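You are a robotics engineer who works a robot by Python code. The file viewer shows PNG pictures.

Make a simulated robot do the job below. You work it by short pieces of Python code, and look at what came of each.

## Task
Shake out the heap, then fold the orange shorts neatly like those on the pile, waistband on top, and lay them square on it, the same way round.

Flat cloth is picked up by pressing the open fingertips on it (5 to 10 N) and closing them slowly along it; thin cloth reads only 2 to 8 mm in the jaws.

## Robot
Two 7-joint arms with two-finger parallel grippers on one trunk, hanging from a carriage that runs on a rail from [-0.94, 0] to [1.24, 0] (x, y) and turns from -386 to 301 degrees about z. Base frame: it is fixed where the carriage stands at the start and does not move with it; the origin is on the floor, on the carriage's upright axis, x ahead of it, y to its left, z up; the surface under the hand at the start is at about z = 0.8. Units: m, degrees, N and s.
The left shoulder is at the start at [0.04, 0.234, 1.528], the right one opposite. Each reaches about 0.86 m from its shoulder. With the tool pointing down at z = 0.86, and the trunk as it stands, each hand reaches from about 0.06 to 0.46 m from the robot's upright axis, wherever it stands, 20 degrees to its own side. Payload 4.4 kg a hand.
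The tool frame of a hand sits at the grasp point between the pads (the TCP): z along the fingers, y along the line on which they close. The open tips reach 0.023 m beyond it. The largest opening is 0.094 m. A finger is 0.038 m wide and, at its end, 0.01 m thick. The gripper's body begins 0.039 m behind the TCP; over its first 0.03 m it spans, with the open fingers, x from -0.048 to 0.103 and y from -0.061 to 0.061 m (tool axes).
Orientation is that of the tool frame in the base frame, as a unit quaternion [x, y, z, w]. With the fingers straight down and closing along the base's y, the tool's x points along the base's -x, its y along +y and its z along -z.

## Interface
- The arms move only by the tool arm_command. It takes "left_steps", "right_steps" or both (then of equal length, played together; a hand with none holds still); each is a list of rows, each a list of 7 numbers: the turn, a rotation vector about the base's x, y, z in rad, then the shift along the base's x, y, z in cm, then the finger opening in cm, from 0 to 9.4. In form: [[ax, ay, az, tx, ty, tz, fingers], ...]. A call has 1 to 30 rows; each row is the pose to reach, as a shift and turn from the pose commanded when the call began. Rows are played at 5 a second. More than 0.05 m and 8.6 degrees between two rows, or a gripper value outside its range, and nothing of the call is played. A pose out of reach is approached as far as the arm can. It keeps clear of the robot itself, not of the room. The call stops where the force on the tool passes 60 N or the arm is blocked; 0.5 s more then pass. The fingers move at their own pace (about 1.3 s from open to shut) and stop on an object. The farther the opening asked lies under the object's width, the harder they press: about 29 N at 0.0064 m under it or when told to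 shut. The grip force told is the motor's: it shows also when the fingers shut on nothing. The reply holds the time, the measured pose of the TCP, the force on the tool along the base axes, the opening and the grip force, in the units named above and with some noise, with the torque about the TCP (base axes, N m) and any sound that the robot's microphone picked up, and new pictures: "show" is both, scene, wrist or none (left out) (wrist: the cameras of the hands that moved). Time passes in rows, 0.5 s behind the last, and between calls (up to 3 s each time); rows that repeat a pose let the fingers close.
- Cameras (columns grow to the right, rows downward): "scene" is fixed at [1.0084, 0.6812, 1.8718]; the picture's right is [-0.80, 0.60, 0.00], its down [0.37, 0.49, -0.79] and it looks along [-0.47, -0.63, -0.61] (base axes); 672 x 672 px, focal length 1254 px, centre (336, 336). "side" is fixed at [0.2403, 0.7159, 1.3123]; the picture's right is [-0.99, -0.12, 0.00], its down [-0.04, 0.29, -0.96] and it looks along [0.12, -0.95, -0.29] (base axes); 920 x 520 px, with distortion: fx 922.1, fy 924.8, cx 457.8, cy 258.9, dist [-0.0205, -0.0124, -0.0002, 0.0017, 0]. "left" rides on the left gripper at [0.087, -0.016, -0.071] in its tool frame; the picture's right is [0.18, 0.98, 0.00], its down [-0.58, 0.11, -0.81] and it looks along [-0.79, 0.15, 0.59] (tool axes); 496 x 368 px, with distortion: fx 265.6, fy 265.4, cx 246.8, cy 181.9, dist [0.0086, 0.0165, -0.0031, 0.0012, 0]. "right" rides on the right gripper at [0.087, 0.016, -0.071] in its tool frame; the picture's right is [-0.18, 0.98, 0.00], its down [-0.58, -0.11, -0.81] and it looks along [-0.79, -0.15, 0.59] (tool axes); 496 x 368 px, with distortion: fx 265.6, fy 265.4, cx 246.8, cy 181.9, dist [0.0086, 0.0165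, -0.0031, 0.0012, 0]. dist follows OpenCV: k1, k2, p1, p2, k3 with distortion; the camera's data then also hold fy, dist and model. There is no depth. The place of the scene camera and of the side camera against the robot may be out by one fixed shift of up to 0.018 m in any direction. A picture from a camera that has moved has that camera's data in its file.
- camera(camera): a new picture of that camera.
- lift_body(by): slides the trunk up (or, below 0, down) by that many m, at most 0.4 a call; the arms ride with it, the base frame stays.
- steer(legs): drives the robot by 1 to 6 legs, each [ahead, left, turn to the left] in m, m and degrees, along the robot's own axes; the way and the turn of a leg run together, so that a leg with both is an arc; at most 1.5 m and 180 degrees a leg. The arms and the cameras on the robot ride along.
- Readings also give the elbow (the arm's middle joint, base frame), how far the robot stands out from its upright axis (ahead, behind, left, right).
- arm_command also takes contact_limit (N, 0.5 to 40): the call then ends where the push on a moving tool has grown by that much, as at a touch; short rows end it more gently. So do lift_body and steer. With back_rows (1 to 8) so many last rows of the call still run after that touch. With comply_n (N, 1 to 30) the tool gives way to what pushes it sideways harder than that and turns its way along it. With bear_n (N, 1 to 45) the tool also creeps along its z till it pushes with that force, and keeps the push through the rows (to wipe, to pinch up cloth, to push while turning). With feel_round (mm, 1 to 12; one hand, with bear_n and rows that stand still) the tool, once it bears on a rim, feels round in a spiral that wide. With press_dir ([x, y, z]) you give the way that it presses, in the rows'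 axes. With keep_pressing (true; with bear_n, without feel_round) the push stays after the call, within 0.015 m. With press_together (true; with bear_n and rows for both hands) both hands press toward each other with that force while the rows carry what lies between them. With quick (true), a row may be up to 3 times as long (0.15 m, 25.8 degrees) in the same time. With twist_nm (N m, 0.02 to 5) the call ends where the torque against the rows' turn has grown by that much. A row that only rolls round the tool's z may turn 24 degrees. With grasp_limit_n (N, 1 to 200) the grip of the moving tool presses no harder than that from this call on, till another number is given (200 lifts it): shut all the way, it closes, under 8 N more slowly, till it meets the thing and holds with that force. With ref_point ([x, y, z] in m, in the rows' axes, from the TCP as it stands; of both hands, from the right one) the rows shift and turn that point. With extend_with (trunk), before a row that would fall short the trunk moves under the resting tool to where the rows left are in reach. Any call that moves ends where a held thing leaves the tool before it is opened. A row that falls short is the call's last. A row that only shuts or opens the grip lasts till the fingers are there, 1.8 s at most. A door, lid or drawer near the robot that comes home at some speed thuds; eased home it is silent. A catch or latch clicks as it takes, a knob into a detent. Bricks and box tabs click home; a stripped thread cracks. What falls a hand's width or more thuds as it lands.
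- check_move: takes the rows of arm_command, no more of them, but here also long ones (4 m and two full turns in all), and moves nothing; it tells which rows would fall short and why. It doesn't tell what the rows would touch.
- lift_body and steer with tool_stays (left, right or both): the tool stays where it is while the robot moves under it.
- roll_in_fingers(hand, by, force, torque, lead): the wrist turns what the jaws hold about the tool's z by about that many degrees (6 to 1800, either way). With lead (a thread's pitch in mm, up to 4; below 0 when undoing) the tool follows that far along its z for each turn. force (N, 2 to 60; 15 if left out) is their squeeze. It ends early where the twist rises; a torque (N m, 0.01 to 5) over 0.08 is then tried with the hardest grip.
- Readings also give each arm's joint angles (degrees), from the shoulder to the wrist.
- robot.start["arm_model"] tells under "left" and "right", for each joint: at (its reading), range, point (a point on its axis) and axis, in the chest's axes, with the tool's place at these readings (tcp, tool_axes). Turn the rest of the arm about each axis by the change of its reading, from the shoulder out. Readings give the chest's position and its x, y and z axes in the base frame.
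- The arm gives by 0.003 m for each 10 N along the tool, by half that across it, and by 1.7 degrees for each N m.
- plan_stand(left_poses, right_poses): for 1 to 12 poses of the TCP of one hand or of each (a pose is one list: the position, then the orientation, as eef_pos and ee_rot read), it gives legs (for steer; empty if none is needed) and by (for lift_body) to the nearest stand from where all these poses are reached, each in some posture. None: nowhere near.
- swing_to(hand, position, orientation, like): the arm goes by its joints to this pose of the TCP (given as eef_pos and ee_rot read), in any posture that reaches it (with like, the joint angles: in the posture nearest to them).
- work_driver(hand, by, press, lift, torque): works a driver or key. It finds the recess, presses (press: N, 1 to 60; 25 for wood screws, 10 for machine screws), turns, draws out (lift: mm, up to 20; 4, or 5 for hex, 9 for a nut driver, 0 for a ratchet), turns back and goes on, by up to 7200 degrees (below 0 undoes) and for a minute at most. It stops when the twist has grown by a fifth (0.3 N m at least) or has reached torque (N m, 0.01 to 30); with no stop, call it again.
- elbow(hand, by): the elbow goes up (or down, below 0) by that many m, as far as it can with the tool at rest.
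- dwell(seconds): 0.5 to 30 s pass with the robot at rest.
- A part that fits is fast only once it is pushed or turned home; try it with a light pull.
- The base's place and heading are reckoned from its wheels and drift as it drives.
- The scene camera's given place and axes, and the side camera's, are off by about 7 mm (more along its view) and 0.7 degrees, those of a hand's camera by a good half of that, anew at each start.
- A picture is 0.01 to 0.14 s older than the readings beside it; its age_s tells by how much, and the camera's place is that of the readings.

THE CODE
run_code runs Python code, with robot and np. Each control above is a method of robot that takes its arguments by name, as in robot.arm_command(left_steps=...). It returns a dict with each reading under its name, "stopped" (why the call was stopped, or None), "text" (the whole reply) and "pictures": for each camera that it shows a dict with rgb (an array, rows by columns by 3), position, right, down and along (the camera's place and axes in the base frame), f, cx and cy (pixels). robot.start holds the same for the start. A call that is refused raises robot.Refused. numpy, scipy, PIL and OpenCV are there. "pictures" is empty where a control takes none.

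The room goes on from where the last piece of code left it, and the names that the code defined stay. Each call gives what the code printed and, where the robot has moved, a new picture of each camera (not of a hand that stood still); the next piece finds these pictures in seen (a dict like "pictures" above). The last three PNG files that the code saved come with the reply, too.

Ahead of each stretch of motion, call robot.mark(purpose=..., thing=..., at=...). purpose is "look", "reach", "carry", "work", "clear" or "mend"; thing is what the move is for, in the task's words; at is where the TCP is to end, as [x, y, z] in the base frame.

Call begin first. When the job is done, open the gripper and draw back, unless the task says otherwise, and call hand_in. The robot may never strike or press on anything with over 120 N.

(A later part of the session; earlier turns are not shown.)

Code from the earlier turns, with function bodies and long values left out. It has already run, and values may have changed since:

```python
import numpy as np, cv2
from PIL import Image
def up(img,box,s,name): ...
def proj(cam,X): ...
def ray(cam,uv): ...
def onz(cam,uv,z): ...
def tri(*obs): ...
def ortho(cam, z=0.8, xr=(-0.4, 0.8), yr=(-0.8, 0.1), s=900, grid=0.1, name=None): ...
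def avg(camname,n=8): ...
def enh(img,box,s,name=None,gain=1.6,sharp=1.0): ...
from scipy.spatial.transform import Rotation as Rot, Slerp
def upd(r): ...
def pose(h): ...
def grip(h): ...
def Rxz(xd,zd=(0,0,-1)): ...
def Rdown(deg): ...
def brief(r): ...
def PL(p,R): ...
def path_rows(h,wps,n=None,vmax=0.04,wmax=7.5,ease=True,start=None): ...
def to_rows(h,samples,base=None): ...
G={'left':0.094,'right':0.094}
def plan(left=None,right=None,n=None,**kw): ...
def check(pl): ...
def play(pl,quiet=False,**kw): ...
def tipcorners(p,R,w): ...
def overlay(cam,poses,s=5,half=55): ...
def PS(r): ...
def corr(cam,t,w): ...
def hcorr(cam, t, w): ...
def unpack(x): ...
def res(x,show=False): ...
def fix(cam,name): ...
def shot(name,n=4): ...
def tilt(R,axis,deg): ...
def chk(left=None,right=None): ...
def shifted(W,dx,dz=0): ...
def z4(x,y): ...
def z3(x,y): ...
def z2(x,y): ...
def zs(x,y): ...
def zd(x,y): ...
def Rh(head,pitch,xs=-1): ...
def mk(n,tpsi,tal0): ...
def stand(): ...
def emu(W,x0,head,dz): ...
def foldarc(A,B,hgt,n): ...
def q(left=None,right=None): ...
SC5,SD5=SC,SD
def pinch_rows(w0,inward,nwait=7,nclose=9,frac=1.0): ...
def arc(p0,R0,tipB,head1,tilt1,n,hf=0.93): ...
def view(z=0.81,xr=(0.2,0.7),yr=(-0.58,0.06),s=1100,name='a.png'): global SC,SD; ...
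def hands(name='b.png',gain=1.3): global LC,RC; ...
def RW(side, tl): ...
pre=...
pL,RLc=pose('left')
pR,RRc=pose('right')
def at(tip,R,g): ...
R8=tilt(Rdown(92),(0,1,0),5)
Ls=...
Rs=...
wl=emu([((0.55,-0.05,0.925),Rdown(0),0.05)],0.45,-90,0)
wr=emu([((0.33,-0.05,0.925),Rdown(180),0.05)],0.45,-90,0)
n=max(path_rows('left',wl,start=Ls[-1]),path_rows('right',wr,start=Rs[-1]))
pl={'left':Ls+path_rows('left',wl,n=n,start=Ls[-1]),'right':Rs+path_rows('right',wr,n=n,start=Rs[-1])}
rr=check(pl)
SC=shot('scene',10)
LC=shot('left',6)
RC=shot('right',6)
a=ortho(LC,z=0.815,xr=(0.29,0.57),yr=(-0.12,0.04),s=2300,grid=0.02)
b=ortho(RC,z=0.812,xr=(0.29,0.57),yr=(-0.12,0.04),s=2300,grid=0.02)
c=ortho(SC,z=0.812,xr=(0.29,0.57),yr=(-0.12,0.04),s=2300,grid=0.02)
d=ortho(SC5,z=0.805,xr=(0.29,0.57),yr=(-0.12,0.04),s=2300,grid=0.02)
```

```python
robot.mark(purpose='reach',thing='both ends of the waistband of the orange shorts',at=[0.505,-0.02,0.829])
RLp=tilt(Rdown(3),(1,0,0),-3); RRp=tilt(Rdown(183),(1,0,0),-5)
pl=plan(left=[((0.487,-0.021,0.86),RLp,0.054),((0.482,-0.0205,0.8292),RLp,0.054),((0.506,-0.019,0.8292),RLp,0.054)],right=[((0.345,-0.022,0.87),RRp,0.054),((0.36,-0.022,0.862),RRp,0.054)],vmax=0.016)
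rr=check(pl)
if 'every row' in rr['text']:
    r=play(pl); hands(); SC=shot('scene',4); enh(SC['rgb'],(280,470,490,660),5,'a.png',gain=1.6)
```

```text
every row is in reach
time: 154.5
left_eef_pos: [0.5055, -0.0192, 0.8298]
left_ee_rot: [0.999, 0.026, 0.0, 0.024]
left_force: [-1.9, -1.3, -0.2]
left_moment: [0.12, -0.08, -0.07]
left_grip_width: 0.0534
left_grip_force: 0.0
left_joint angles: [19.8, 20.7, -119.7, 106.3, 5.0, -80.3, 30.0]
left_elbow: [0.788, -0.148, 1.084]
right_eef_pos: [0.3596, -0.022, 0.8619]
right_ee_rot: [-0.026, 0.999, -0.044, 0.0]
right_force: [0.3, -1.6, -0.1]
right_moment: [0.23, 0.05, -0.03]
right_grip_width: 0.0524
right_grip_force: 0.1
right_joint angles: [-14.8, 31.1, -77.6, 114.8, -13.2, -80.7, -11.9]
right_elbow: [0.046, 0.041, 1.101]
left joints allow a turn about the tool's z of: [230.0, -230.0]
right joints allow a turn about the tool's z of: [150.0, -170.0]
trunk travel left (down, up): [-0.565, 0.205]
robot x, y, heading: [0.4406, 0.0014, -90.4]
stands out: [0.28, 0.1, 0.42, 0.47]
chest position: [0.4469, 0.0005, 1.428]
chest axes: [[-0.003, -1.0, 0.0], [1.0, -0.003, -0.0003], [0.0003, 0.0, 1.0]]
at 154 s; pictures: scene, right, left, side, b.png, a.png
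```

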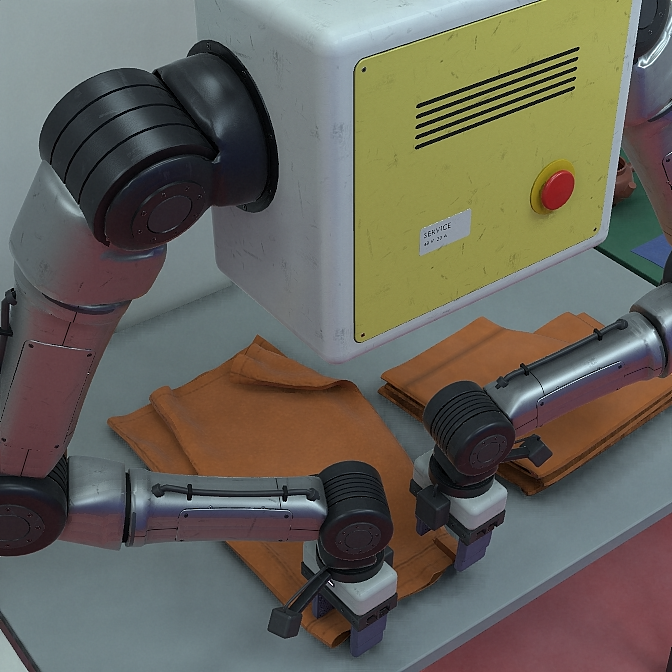

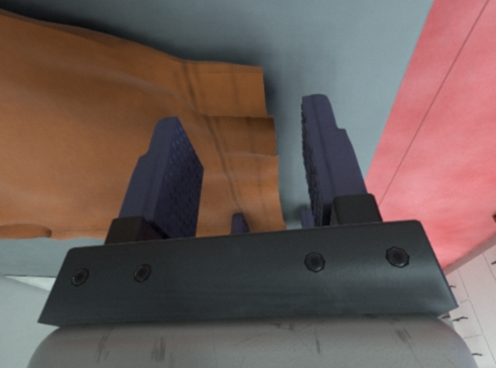

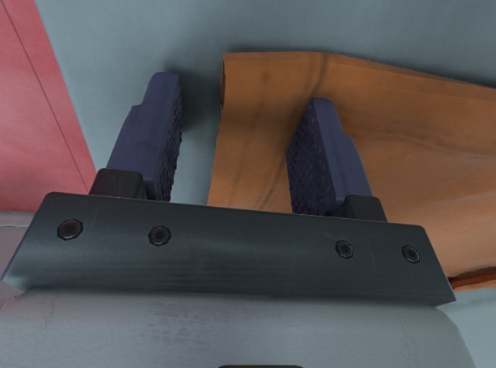

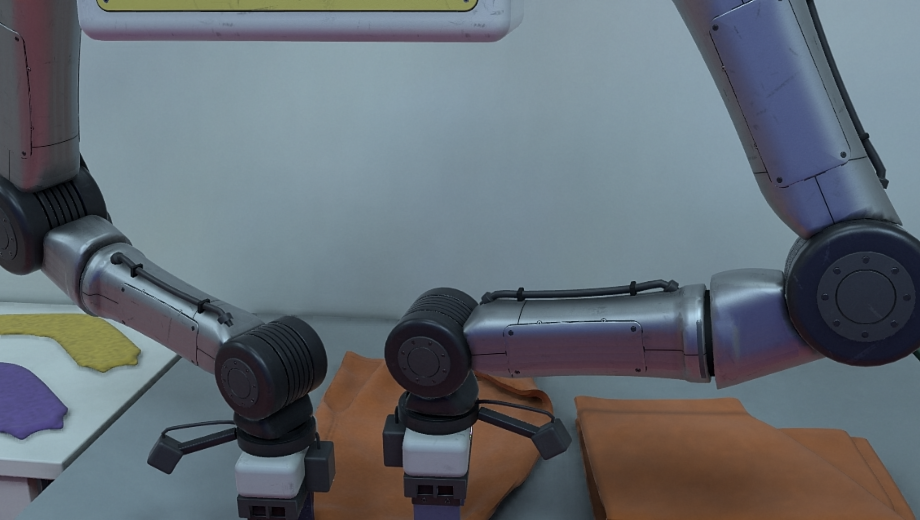

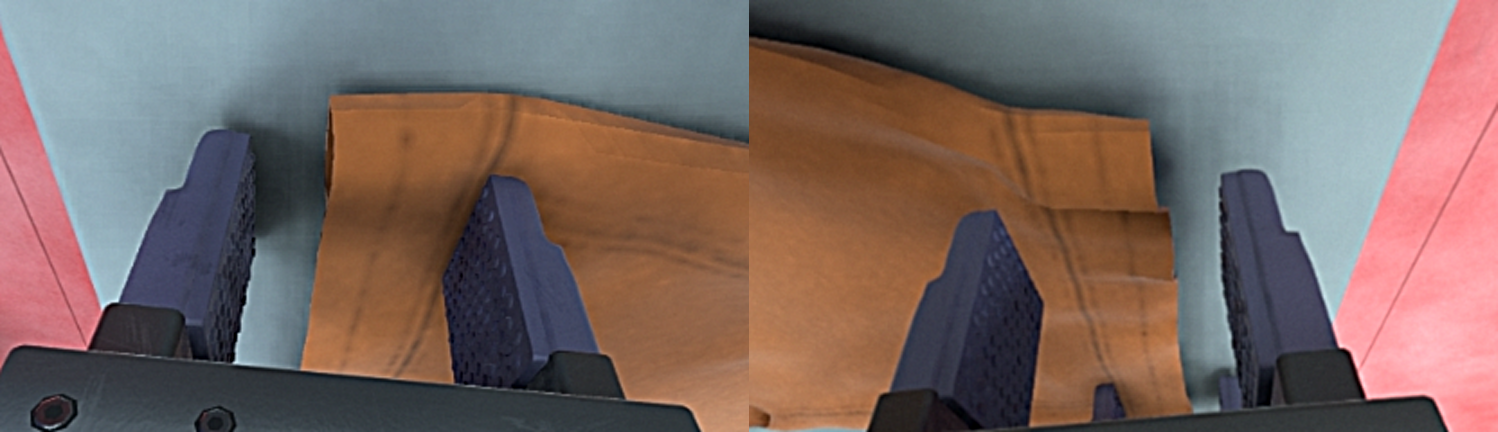

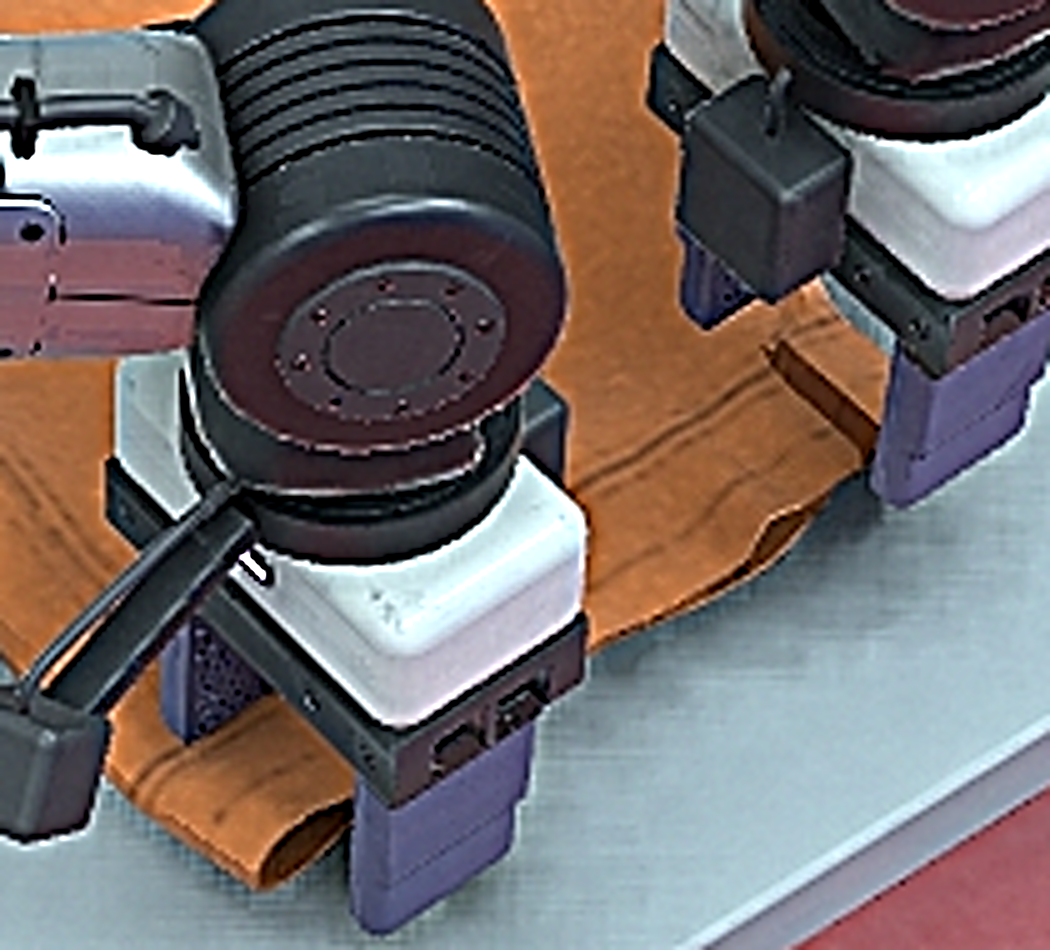

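```python
print('upper corner',onz(RC,(262,67),0.817),'fold',onz(LC,(224,53),0.815), tri((SC,(280+262/5,470+888/5)),(LC,(224,53))))
a=ortho(LC,z=0.812,xr=(0.29,0.57),yr=(-0.12,0.04),s=2300,grid=0.02); b=ortho(RC,z=0.812,xr=(0.29,0.57),yr=(-0.12,0.04),s=2300,grid=0.02); c=ortho(SC,z=0.812,xr=(0.29,0.57),yr=(-0.12,0.04),s=2300,grid=0.02)
Image.fromarray(np.clip(np.vstack([np.hstack([a,b]),np.hstack([c,c*0])])*1.4,0,255).astype(np.uint8)).save('b.png')
```

```text
upper corner [ 0.3379705  -0.01581134  0.817     ] fold [ 0.53959493 -0.00677851  0.815     ] (array([ 0.53387885, -0.00773216,  0.80515193]), array([0.0003, 0.0003]))
at 154 s; pictures: b.png
```

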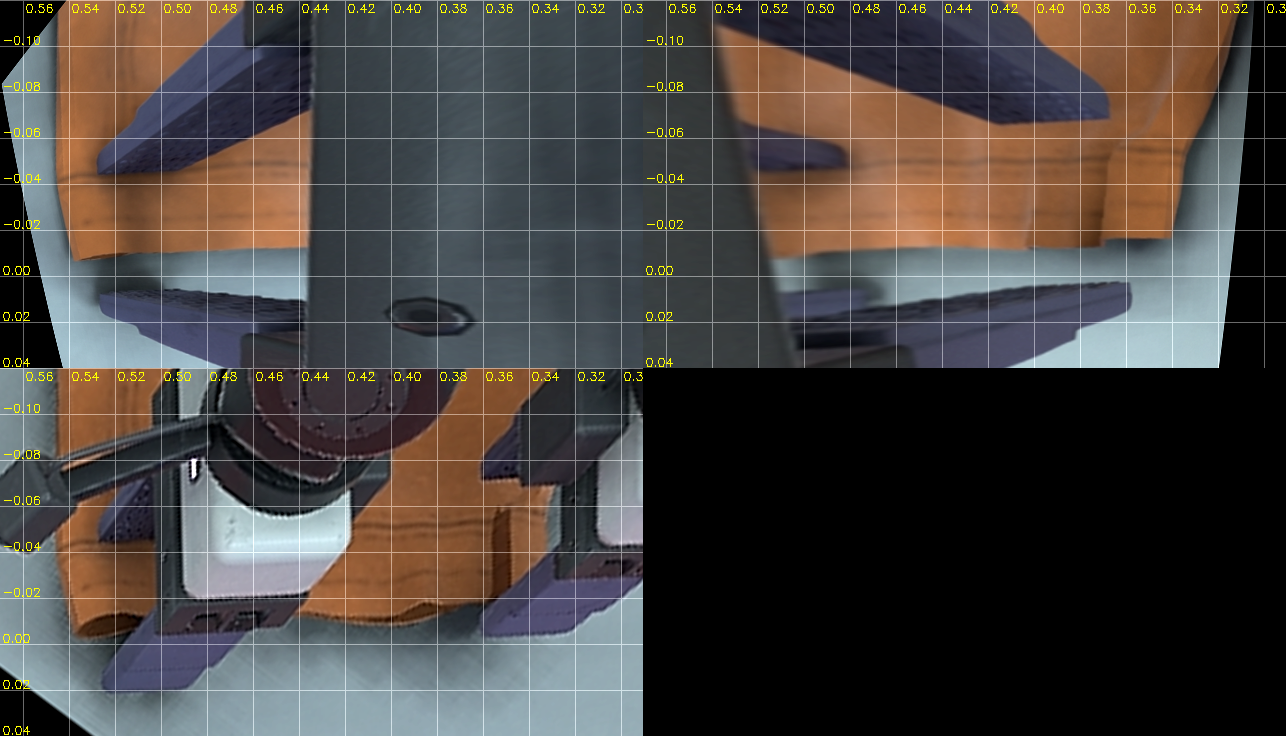

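```python
robot.mark(purpose='mend',thing='overhanging upper waistband corner of the orange shorts',at=[0.346,-0.034,0.831])
Rc=Rdown(88)
pl=plan(left=[((0.508,-0.019,0.86),RLp,0.054),((0.535,-0.02,0.885),RLp,0.054)],right=[((0.347,-0.032,0.865),Rc,0.038),((0.346,-0.034,0.831),Rc,0.038)],vmax=0.02)
rr=check(pl)
if 'every row' in rr['text']:
    r=play(pl,quiet=True); print(r['stopped'],r['right_eef_pos'],r['right_force']); hands()
```

```text
every row is in reach
None [0.3466, -0.0343, 0.8311] [0.7, -0.2, 2.1]
at 158 s; pictures: scene, right, left, side, b.png
```

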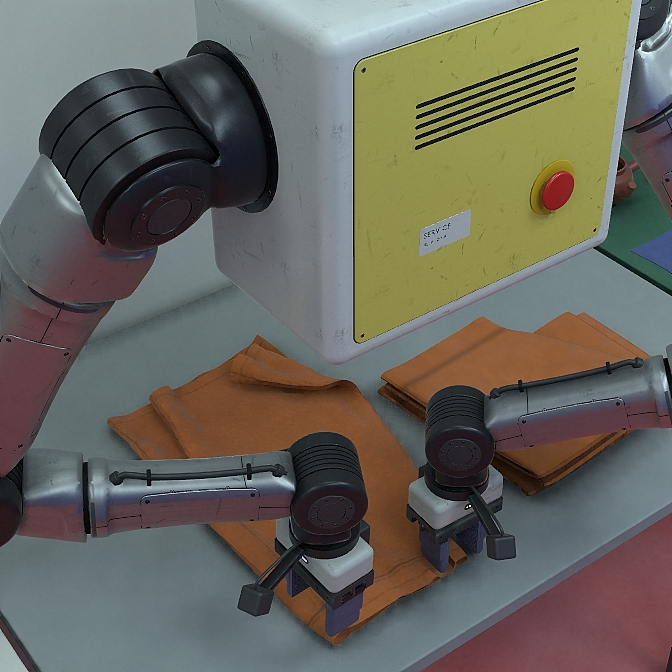

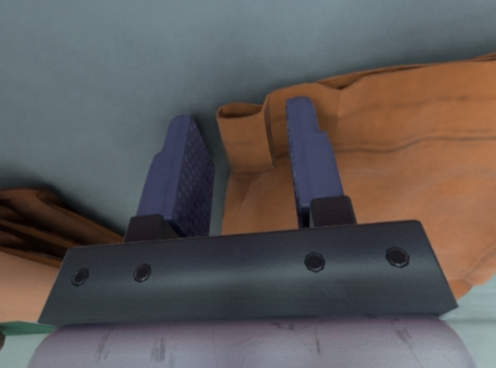

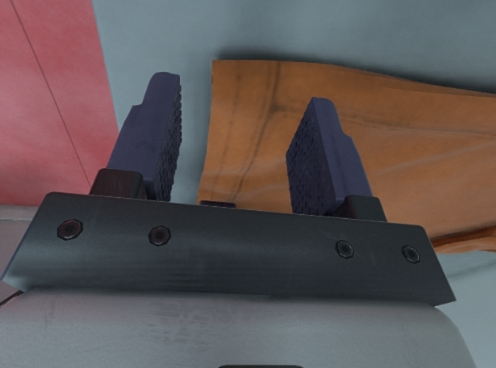

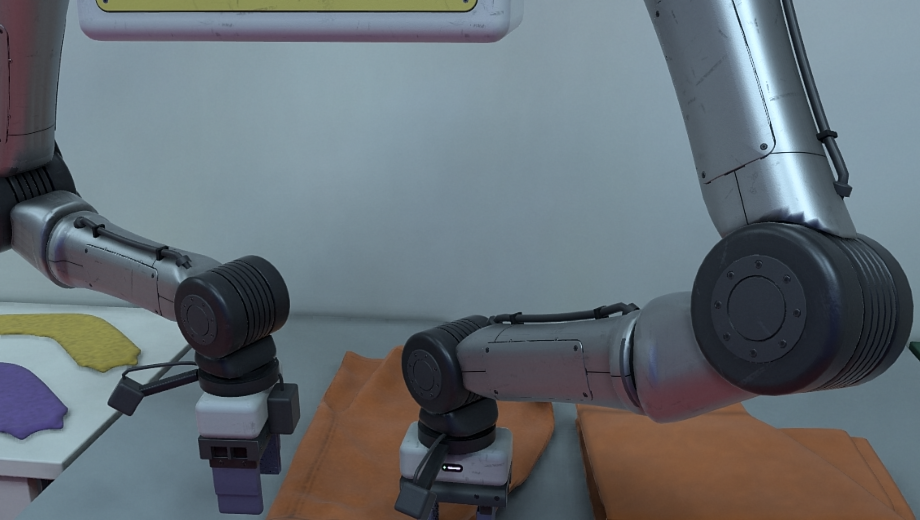

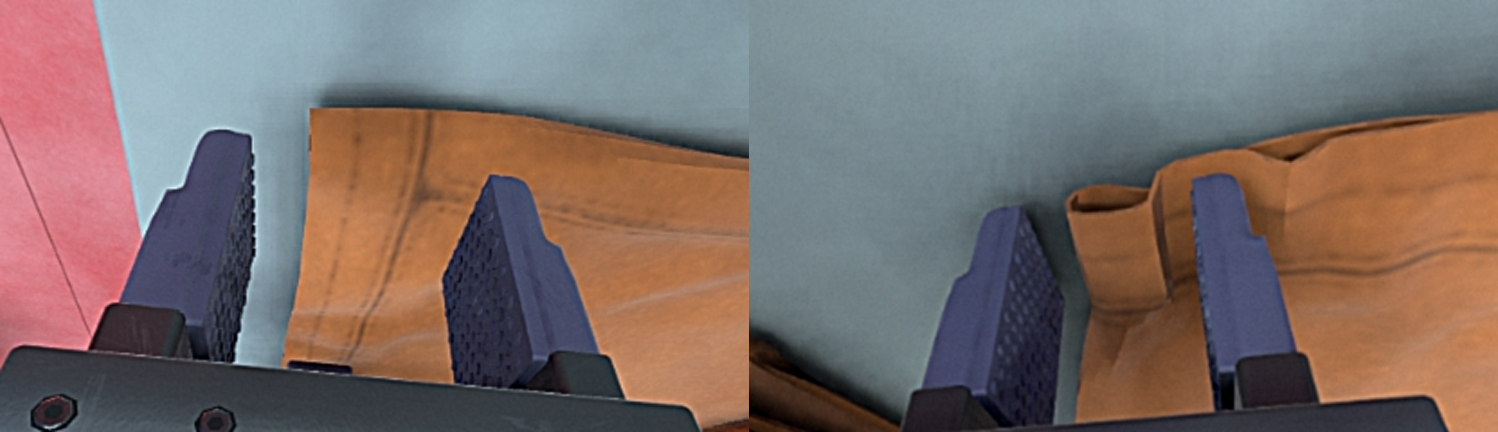

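```python
robot.mark(purpose='mend',thing='upper waistband corner of the orange shorts: set it on the lower one',at=[0.39,-0.034,0.835])
rows=[]
for g in np.linspace(3.8,0,6)[1:]:
    rows.append([0,0,0,float((3.8-max(g,0.4))/2),0,0,float(g)])
rows+=[rows[-1]]*4
r=upd(robot.arm_command(right_steps=rows)); G['right']=0; print(r['right_eef_pos'],r['right_grip_width'],r['right_grip_force'])
pl=plan(right=[((0.366,-0.034,0.85),Rc,0),((0.40,-0.034,0.89),Rc,0)],vmax=0.018)
r=play(pl,quiet=True); print(r['stopped'],r['right_eef_pos'],r['right_grip_width'],r['right_grip_force']); hands(); SC=shot('scene',4); enh(SC['rgb'],(280,470,490,660),5,'a.png',gain=1.6);
```

```text
[0.3632, -0.0341, 0.8318] 0.0034 13.3
None [0.4003, -0.0342, 0.8899] 0.0034 12.4
at 162 s; pictures: scene, right, side, b.png, a.png
```

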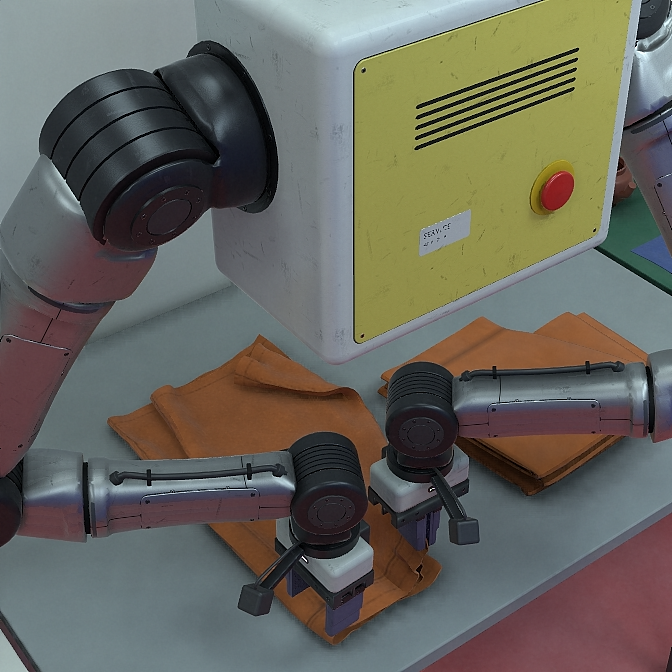

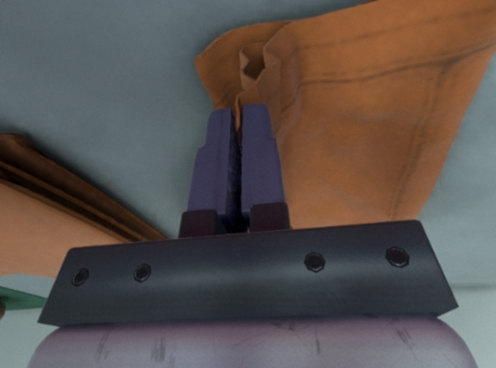

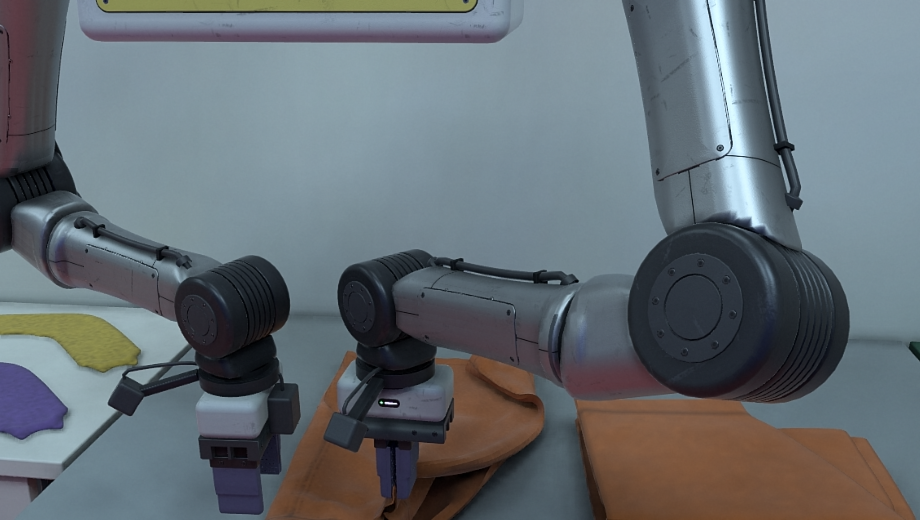

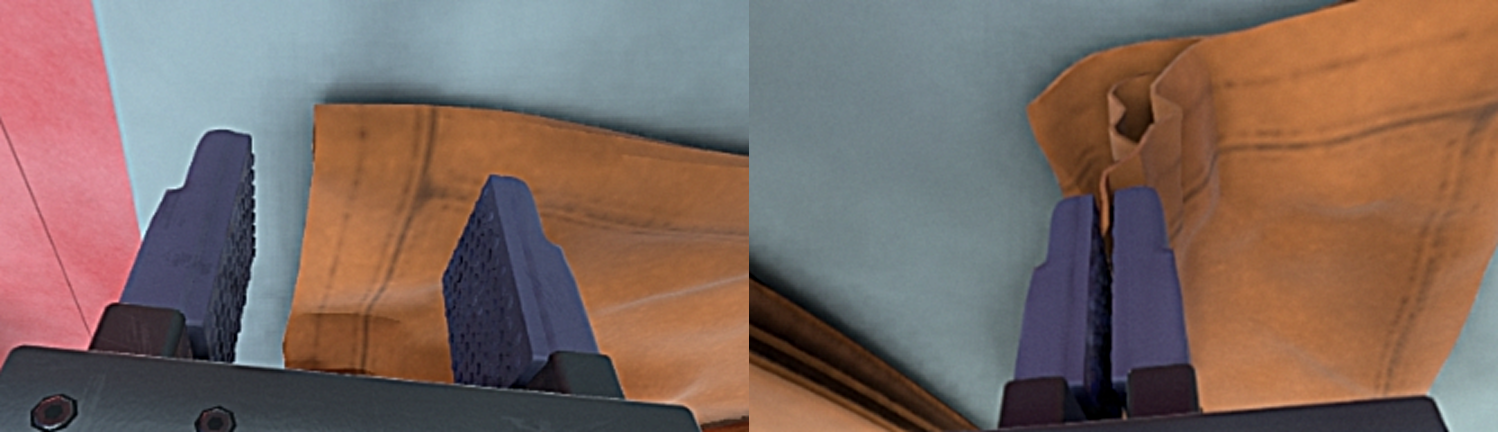

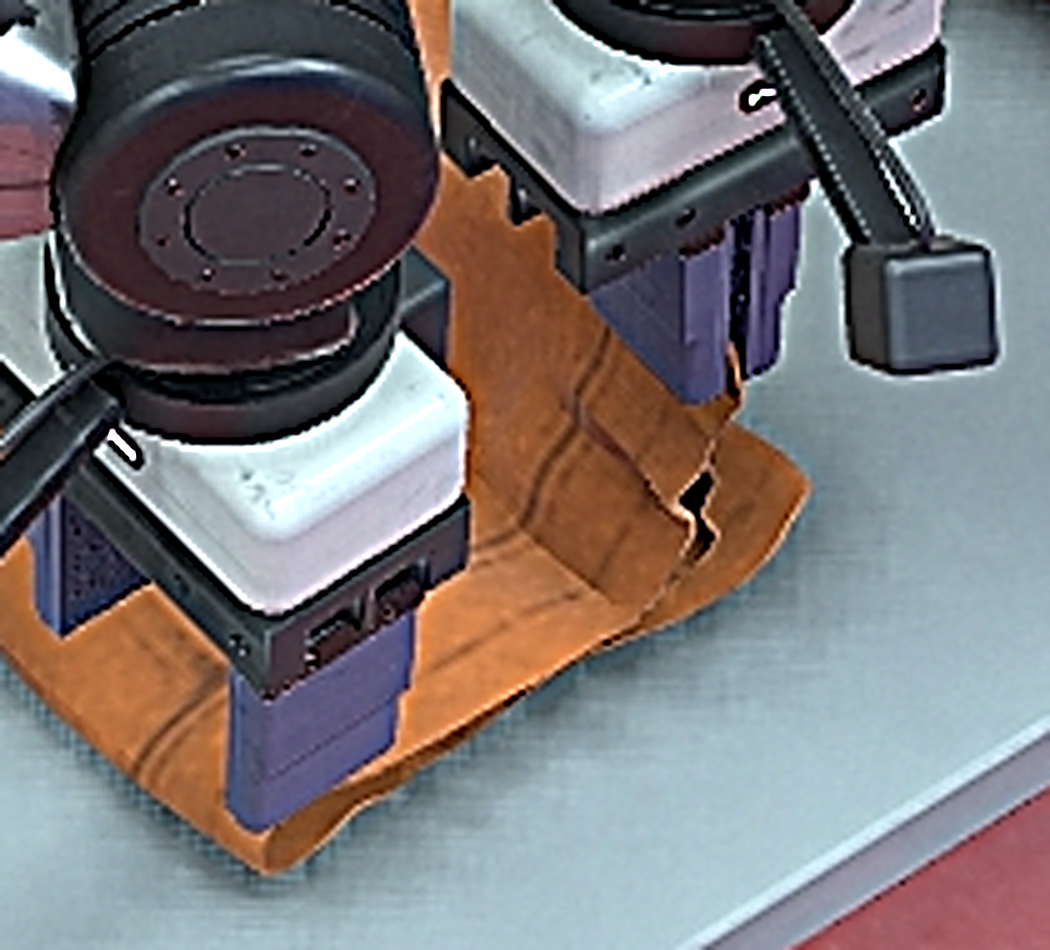

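```python
print('lower corner',tri((SC,(441.3,567.2)),(RC,(195,58))))
pl=plan(left=[((0.60,-0.02,0.895),Rdown(3),0.054),((0.71,-0.02,0.91),Rdown(3),0.054),((0.71,-0.02,0.91),Rdown(3),0.054)],
        right=[((0.45,-0.032,0.95),Rc,0),((0.51,-0.028,0.988),Rc,0),((0.562,-0.025,0.998),Rc,0)],vmax=0.03)
rr=check(pl)
if 'every row' in rr['text']:
    r=play(pl,quiet=True); print(r['stopped'],r['right_eef_pos'],r['right_force'],r['right_grip_width'],r['right_grip_force']); hands()
```

```text
lower corner (array([ 0.37312496, -0.02013968,  0.81254813]), array([0.0001, 0.0001]))
every row is in reach
None [0.5616, -0.0245, 0.9981] [-0.2, -0.9, -1.0] 0.0034 12.7
at 165 s; pictures: scene, right, left, side, b.png
```

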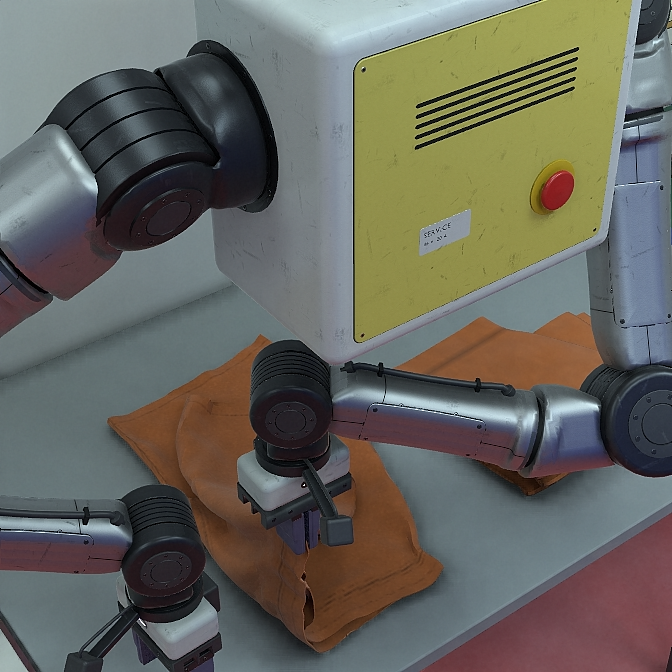

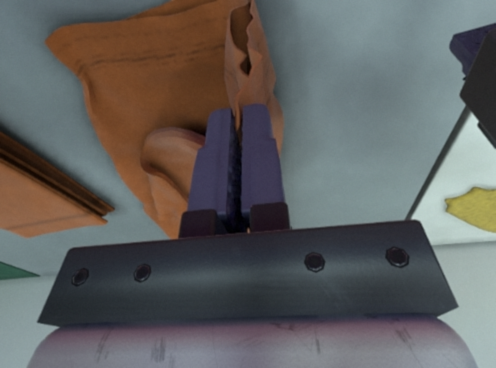

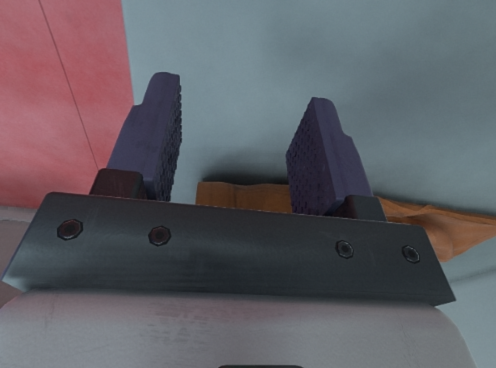

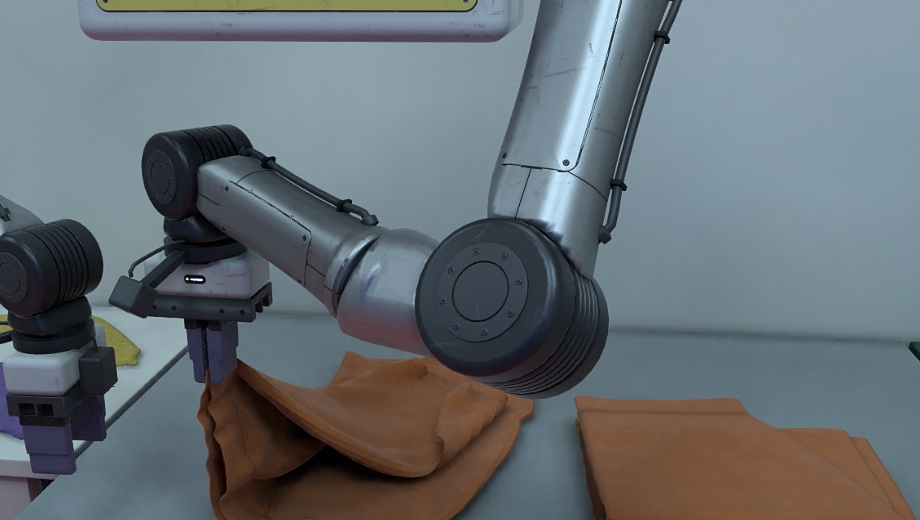

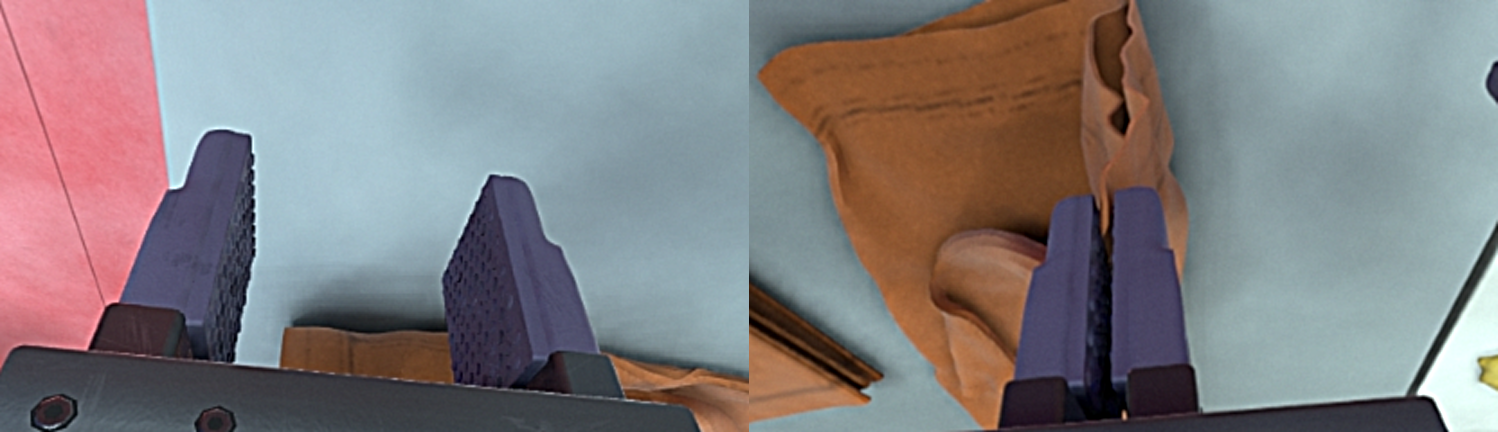

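```python
SC=shot('scene',4)
print('lower corner',tri((SC,(443,567.5)),(RC,(45.5,42))))
Rd=tilt(Rc,(0,1,0),-20)
pl=plan(right=[at((0.505,-0.028,0.918),Rc,0),at((0.445,-0.033,0.86),tilt(Rc,(0,1,0),-8),0),at((0.40,-0.036,0.824),Rd,0),at((0.386,-0.037,0.816),Rd,0)],
        left=[((0.70,-0.02,0.91),Rdown(3),0.054),((0.60,-0.02,0.895),Rdown(3),0.054)],vmax=0.024)
rr=check(pl)
if 'every row' in rr['text']:
    r=play(pl,quiet=True); print(r['stopped'],r['right_eef_pos'],r['right_force'],r['right_grip_width'],r['right_grip_force']); hands(); SC=shot('scene',4); enh(SC['rgb'],(280,470,490,660),5,'a.png',gain=1.6)
```

```text
lower corner (array([ 0.3713869 , -0.0192273 ,  0.81240472]), array([0.0004, 0.0004]))
every row is in reach
None [0.3782, -0.0377, 0.8366] [2.1, -1.0, -0.1] 0.0034 12.0
at 170 s; pictures: scene, right, left, side, b.png, a.png
```

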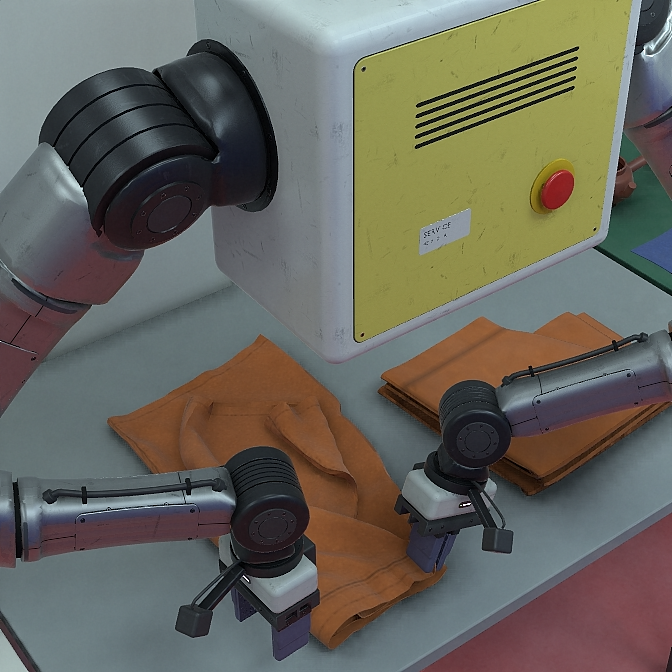

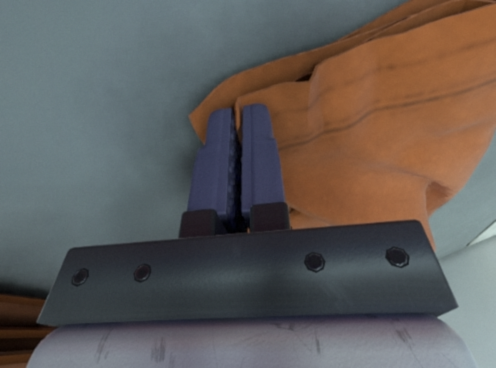

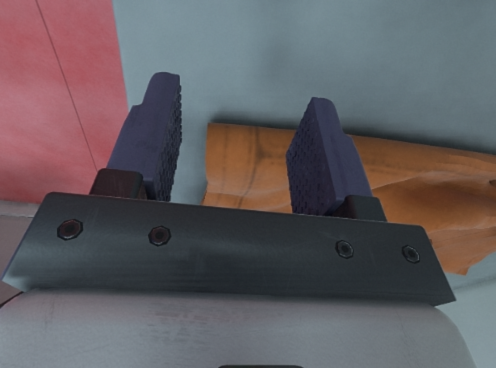

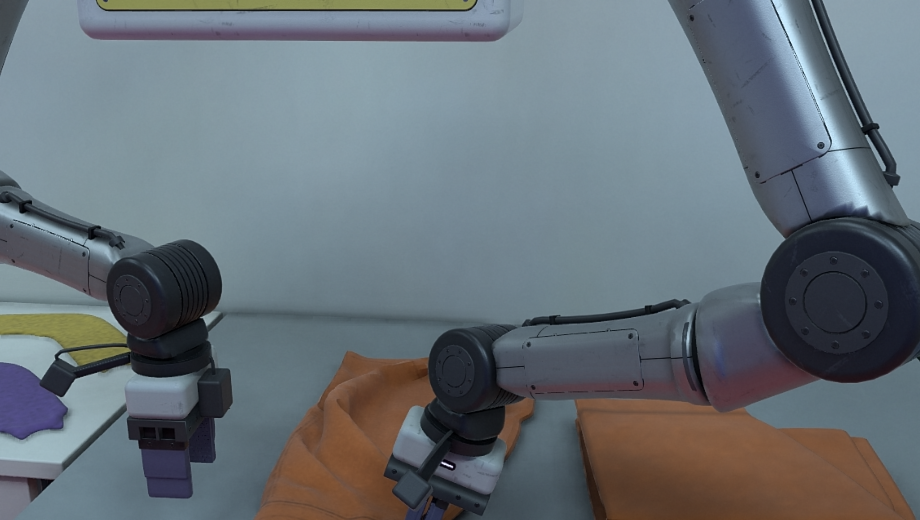

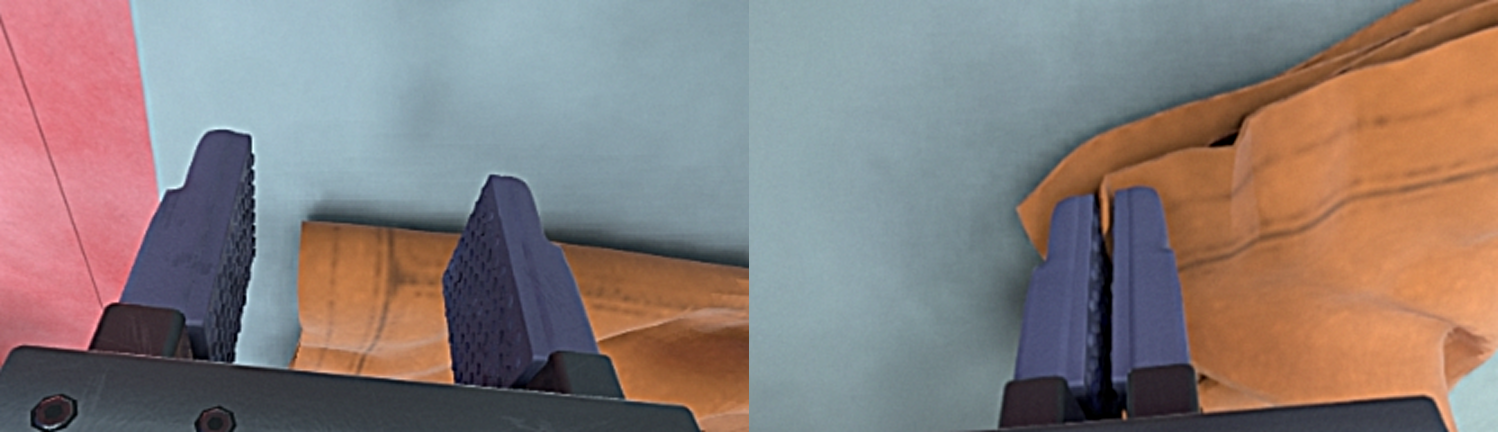

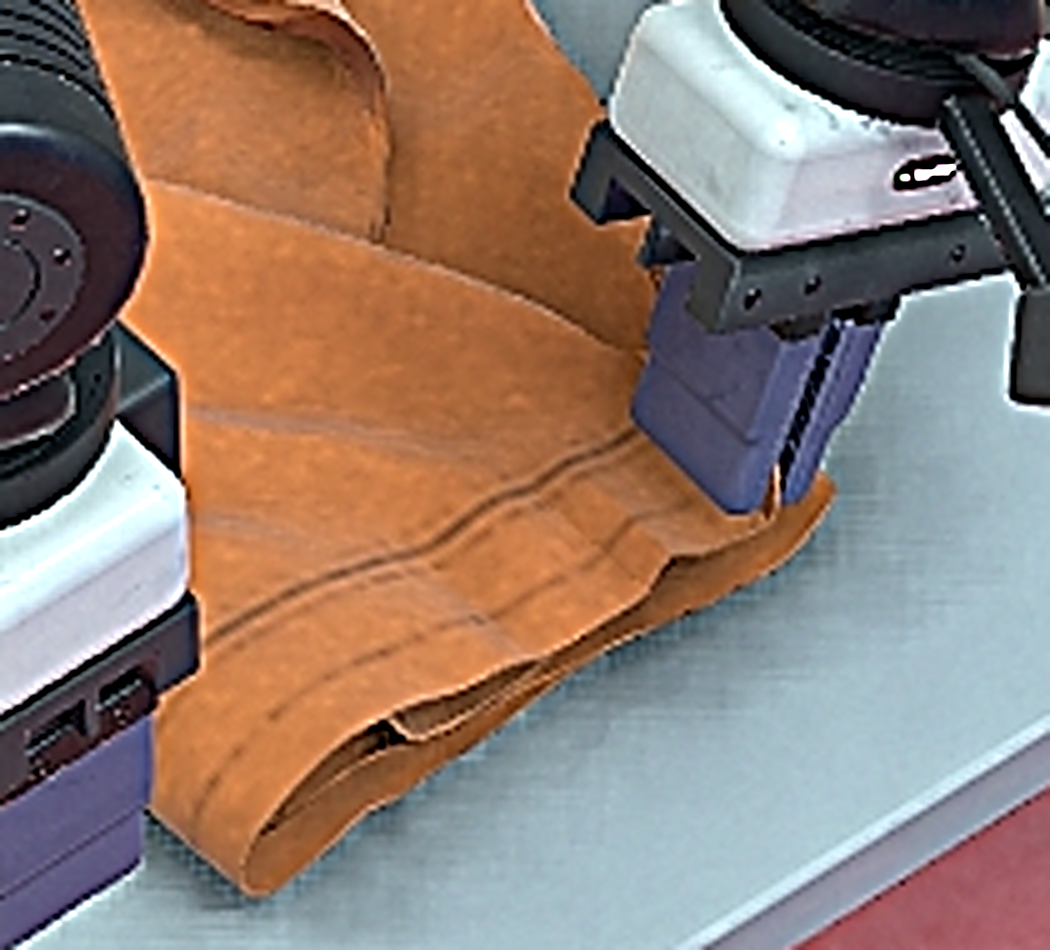

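```python
print(tri((SC,(280+256/5,470+893/5)),(LC,(207,124))))
for uv in [(280+256/5,470+893/5),(280+370/5,470+808/5),(280+545/5,470+688/5),(280+700/5,470+600/5),(280+780/5,470+560/5)]: print('lower edge',onz(SC,uv,0.803).round(3))
a=ortho(LC,z=0.812,xr=(0.31,0.59),yr=(-0.12,0.04),s=2300,grid=0.02); b=ortho(RC,z=0.812,xr=(0.31,0.59),yr=(-0.12,0.04),s=2300,grid=0.02); c=ortho(SC,z=0.812,xr=(0.31,0.59),yr=(-0.12,0.04),s=2300,grid=0.02)
Image.fromarray(np.clip(np.vstack([np.hstack([a,b]),np.hstack([c,c*0])])*1.4,0,255).astype(np.uint8)).save('b.png')
```

```text
(array([ 0.53621789, -0.00623454,  0.80746735]), array([0.0002, 0.0002]))
lower edge [ 0.534 -0.009  0.803]
lower edge [ 0.501 -0.013  0.803]
lower edge [ 0.451 -0.016  0.803]
lower edge [ 0.408 -0.015  0.803]
lower edge [ 0.386 -0.013  0.803]
at 170 s; pictures: b.png
```

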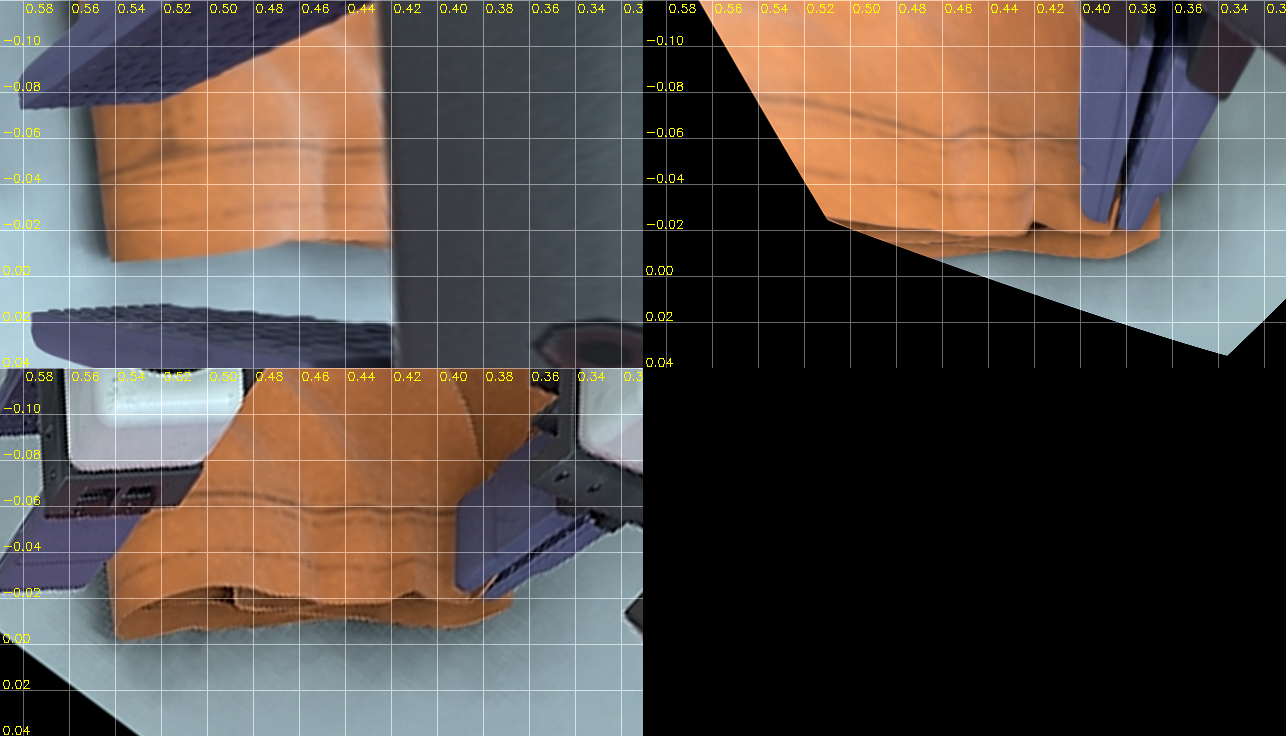

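```python
robot.mark(purpose='reach',thing='both ends of the waistband of the orange shorts',at=[0.389,-0.023,0.829])
pR,RRc=pose('right'); pL,RLc=pose('left')
Rs=[(pR,RRc,0.016),(pR+[-0.003,0,0.001],RRc,0.018),(pR+[-0.012,0,0.001],RRc,0.018),(pR+[-0.022,0,0.006],RRc,0.018),(pR+[-0.026,0,0.028],RRc,0.025)]
Ls=[(pL,RLc,0.054)]*5
RLp=tilt(Rdown(4),(1,0,0),-5); RRp=tilt(Rdown(182),(1,0,0),-5)
wr=[((0.387,-0.022,0.866),RRp,0.054),((0.389,-0.023,0.834),RRp,0.054)]; wl=[((0.526,-0.019,0.875),RLp,0.054),((0.524,-0.019,0.834),RLp,0.054)]
n=path_rows('right',wr,start=Rs[-1],vmax=0.018)
pl={'left':Ls+path_rows('left',wl,n=n,start=Ls[-1],vmax=0.018),'right':Rs+path_rows('right',wr,n=n,start=Rs[-1],vmax=0.018)}
rr=check(pl)
if 'every row' in rr['text']:
    r=play(pl); hands(); SC=shot('scene',4); enh(SC['rgb'],(280,470,490,660),5,'a.png',gain=1.6)
```

```text
every row is in reach
time: 175.9
left_eef_pos: [0.5237, -0.0188, 0.834]
left_ee_rot: [0.999, 0.03, 0.0, 0.043]
left_force: [0.9, -2.6, 1.5]
left_moment: [0.21, -0.02, 0.1]
left_grip_width: 0.0534
left_grip_force: 0.7
left_joint angles: [15.4, 25.2, -115.0, 108.3, -0.7, -81.4, 26.2]
left_elbow: [0.815, -0.121, 1.087]
right_eef_pos: [0.3891, -0.0224, 0.8349]
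right_ee_rot: [-0.016, 0.999, -0.041, 0.0]
right_force: [-0.1, -0.2, 0.3]
right_moment: [0.15, 0.03, 0.06]
right_grip_width: 0.0541
right_grip_force: 0.0
right_joint angles: [-7.1, 26.5, -86.2, 107.1, -10.2, -80.1, -3.6]
right_elbow: [0.074, 0.003, 1.082]
left joints allow a turn about the tool's z of: [230.0, -240.0]
right joints allow a turn about the tool's z of: [200.0, -220.0]
trunk travel left (down, up): [-0.565, 0.205]
robot x, y, heading: [0.4406, 0.0014, -90.4]
stands out: [0.28, 0.09, 0.44, 0.44]
chest position: [0.4471, 0.0005, 1.4285]
chest axes: [[-0.003, -1.0, 0.0], [1.0, -0.003, 0.0], [0.0, 0.0, 1.0]]
at 176 s; pictures: scene, right, left, side, b.png, a.png
```

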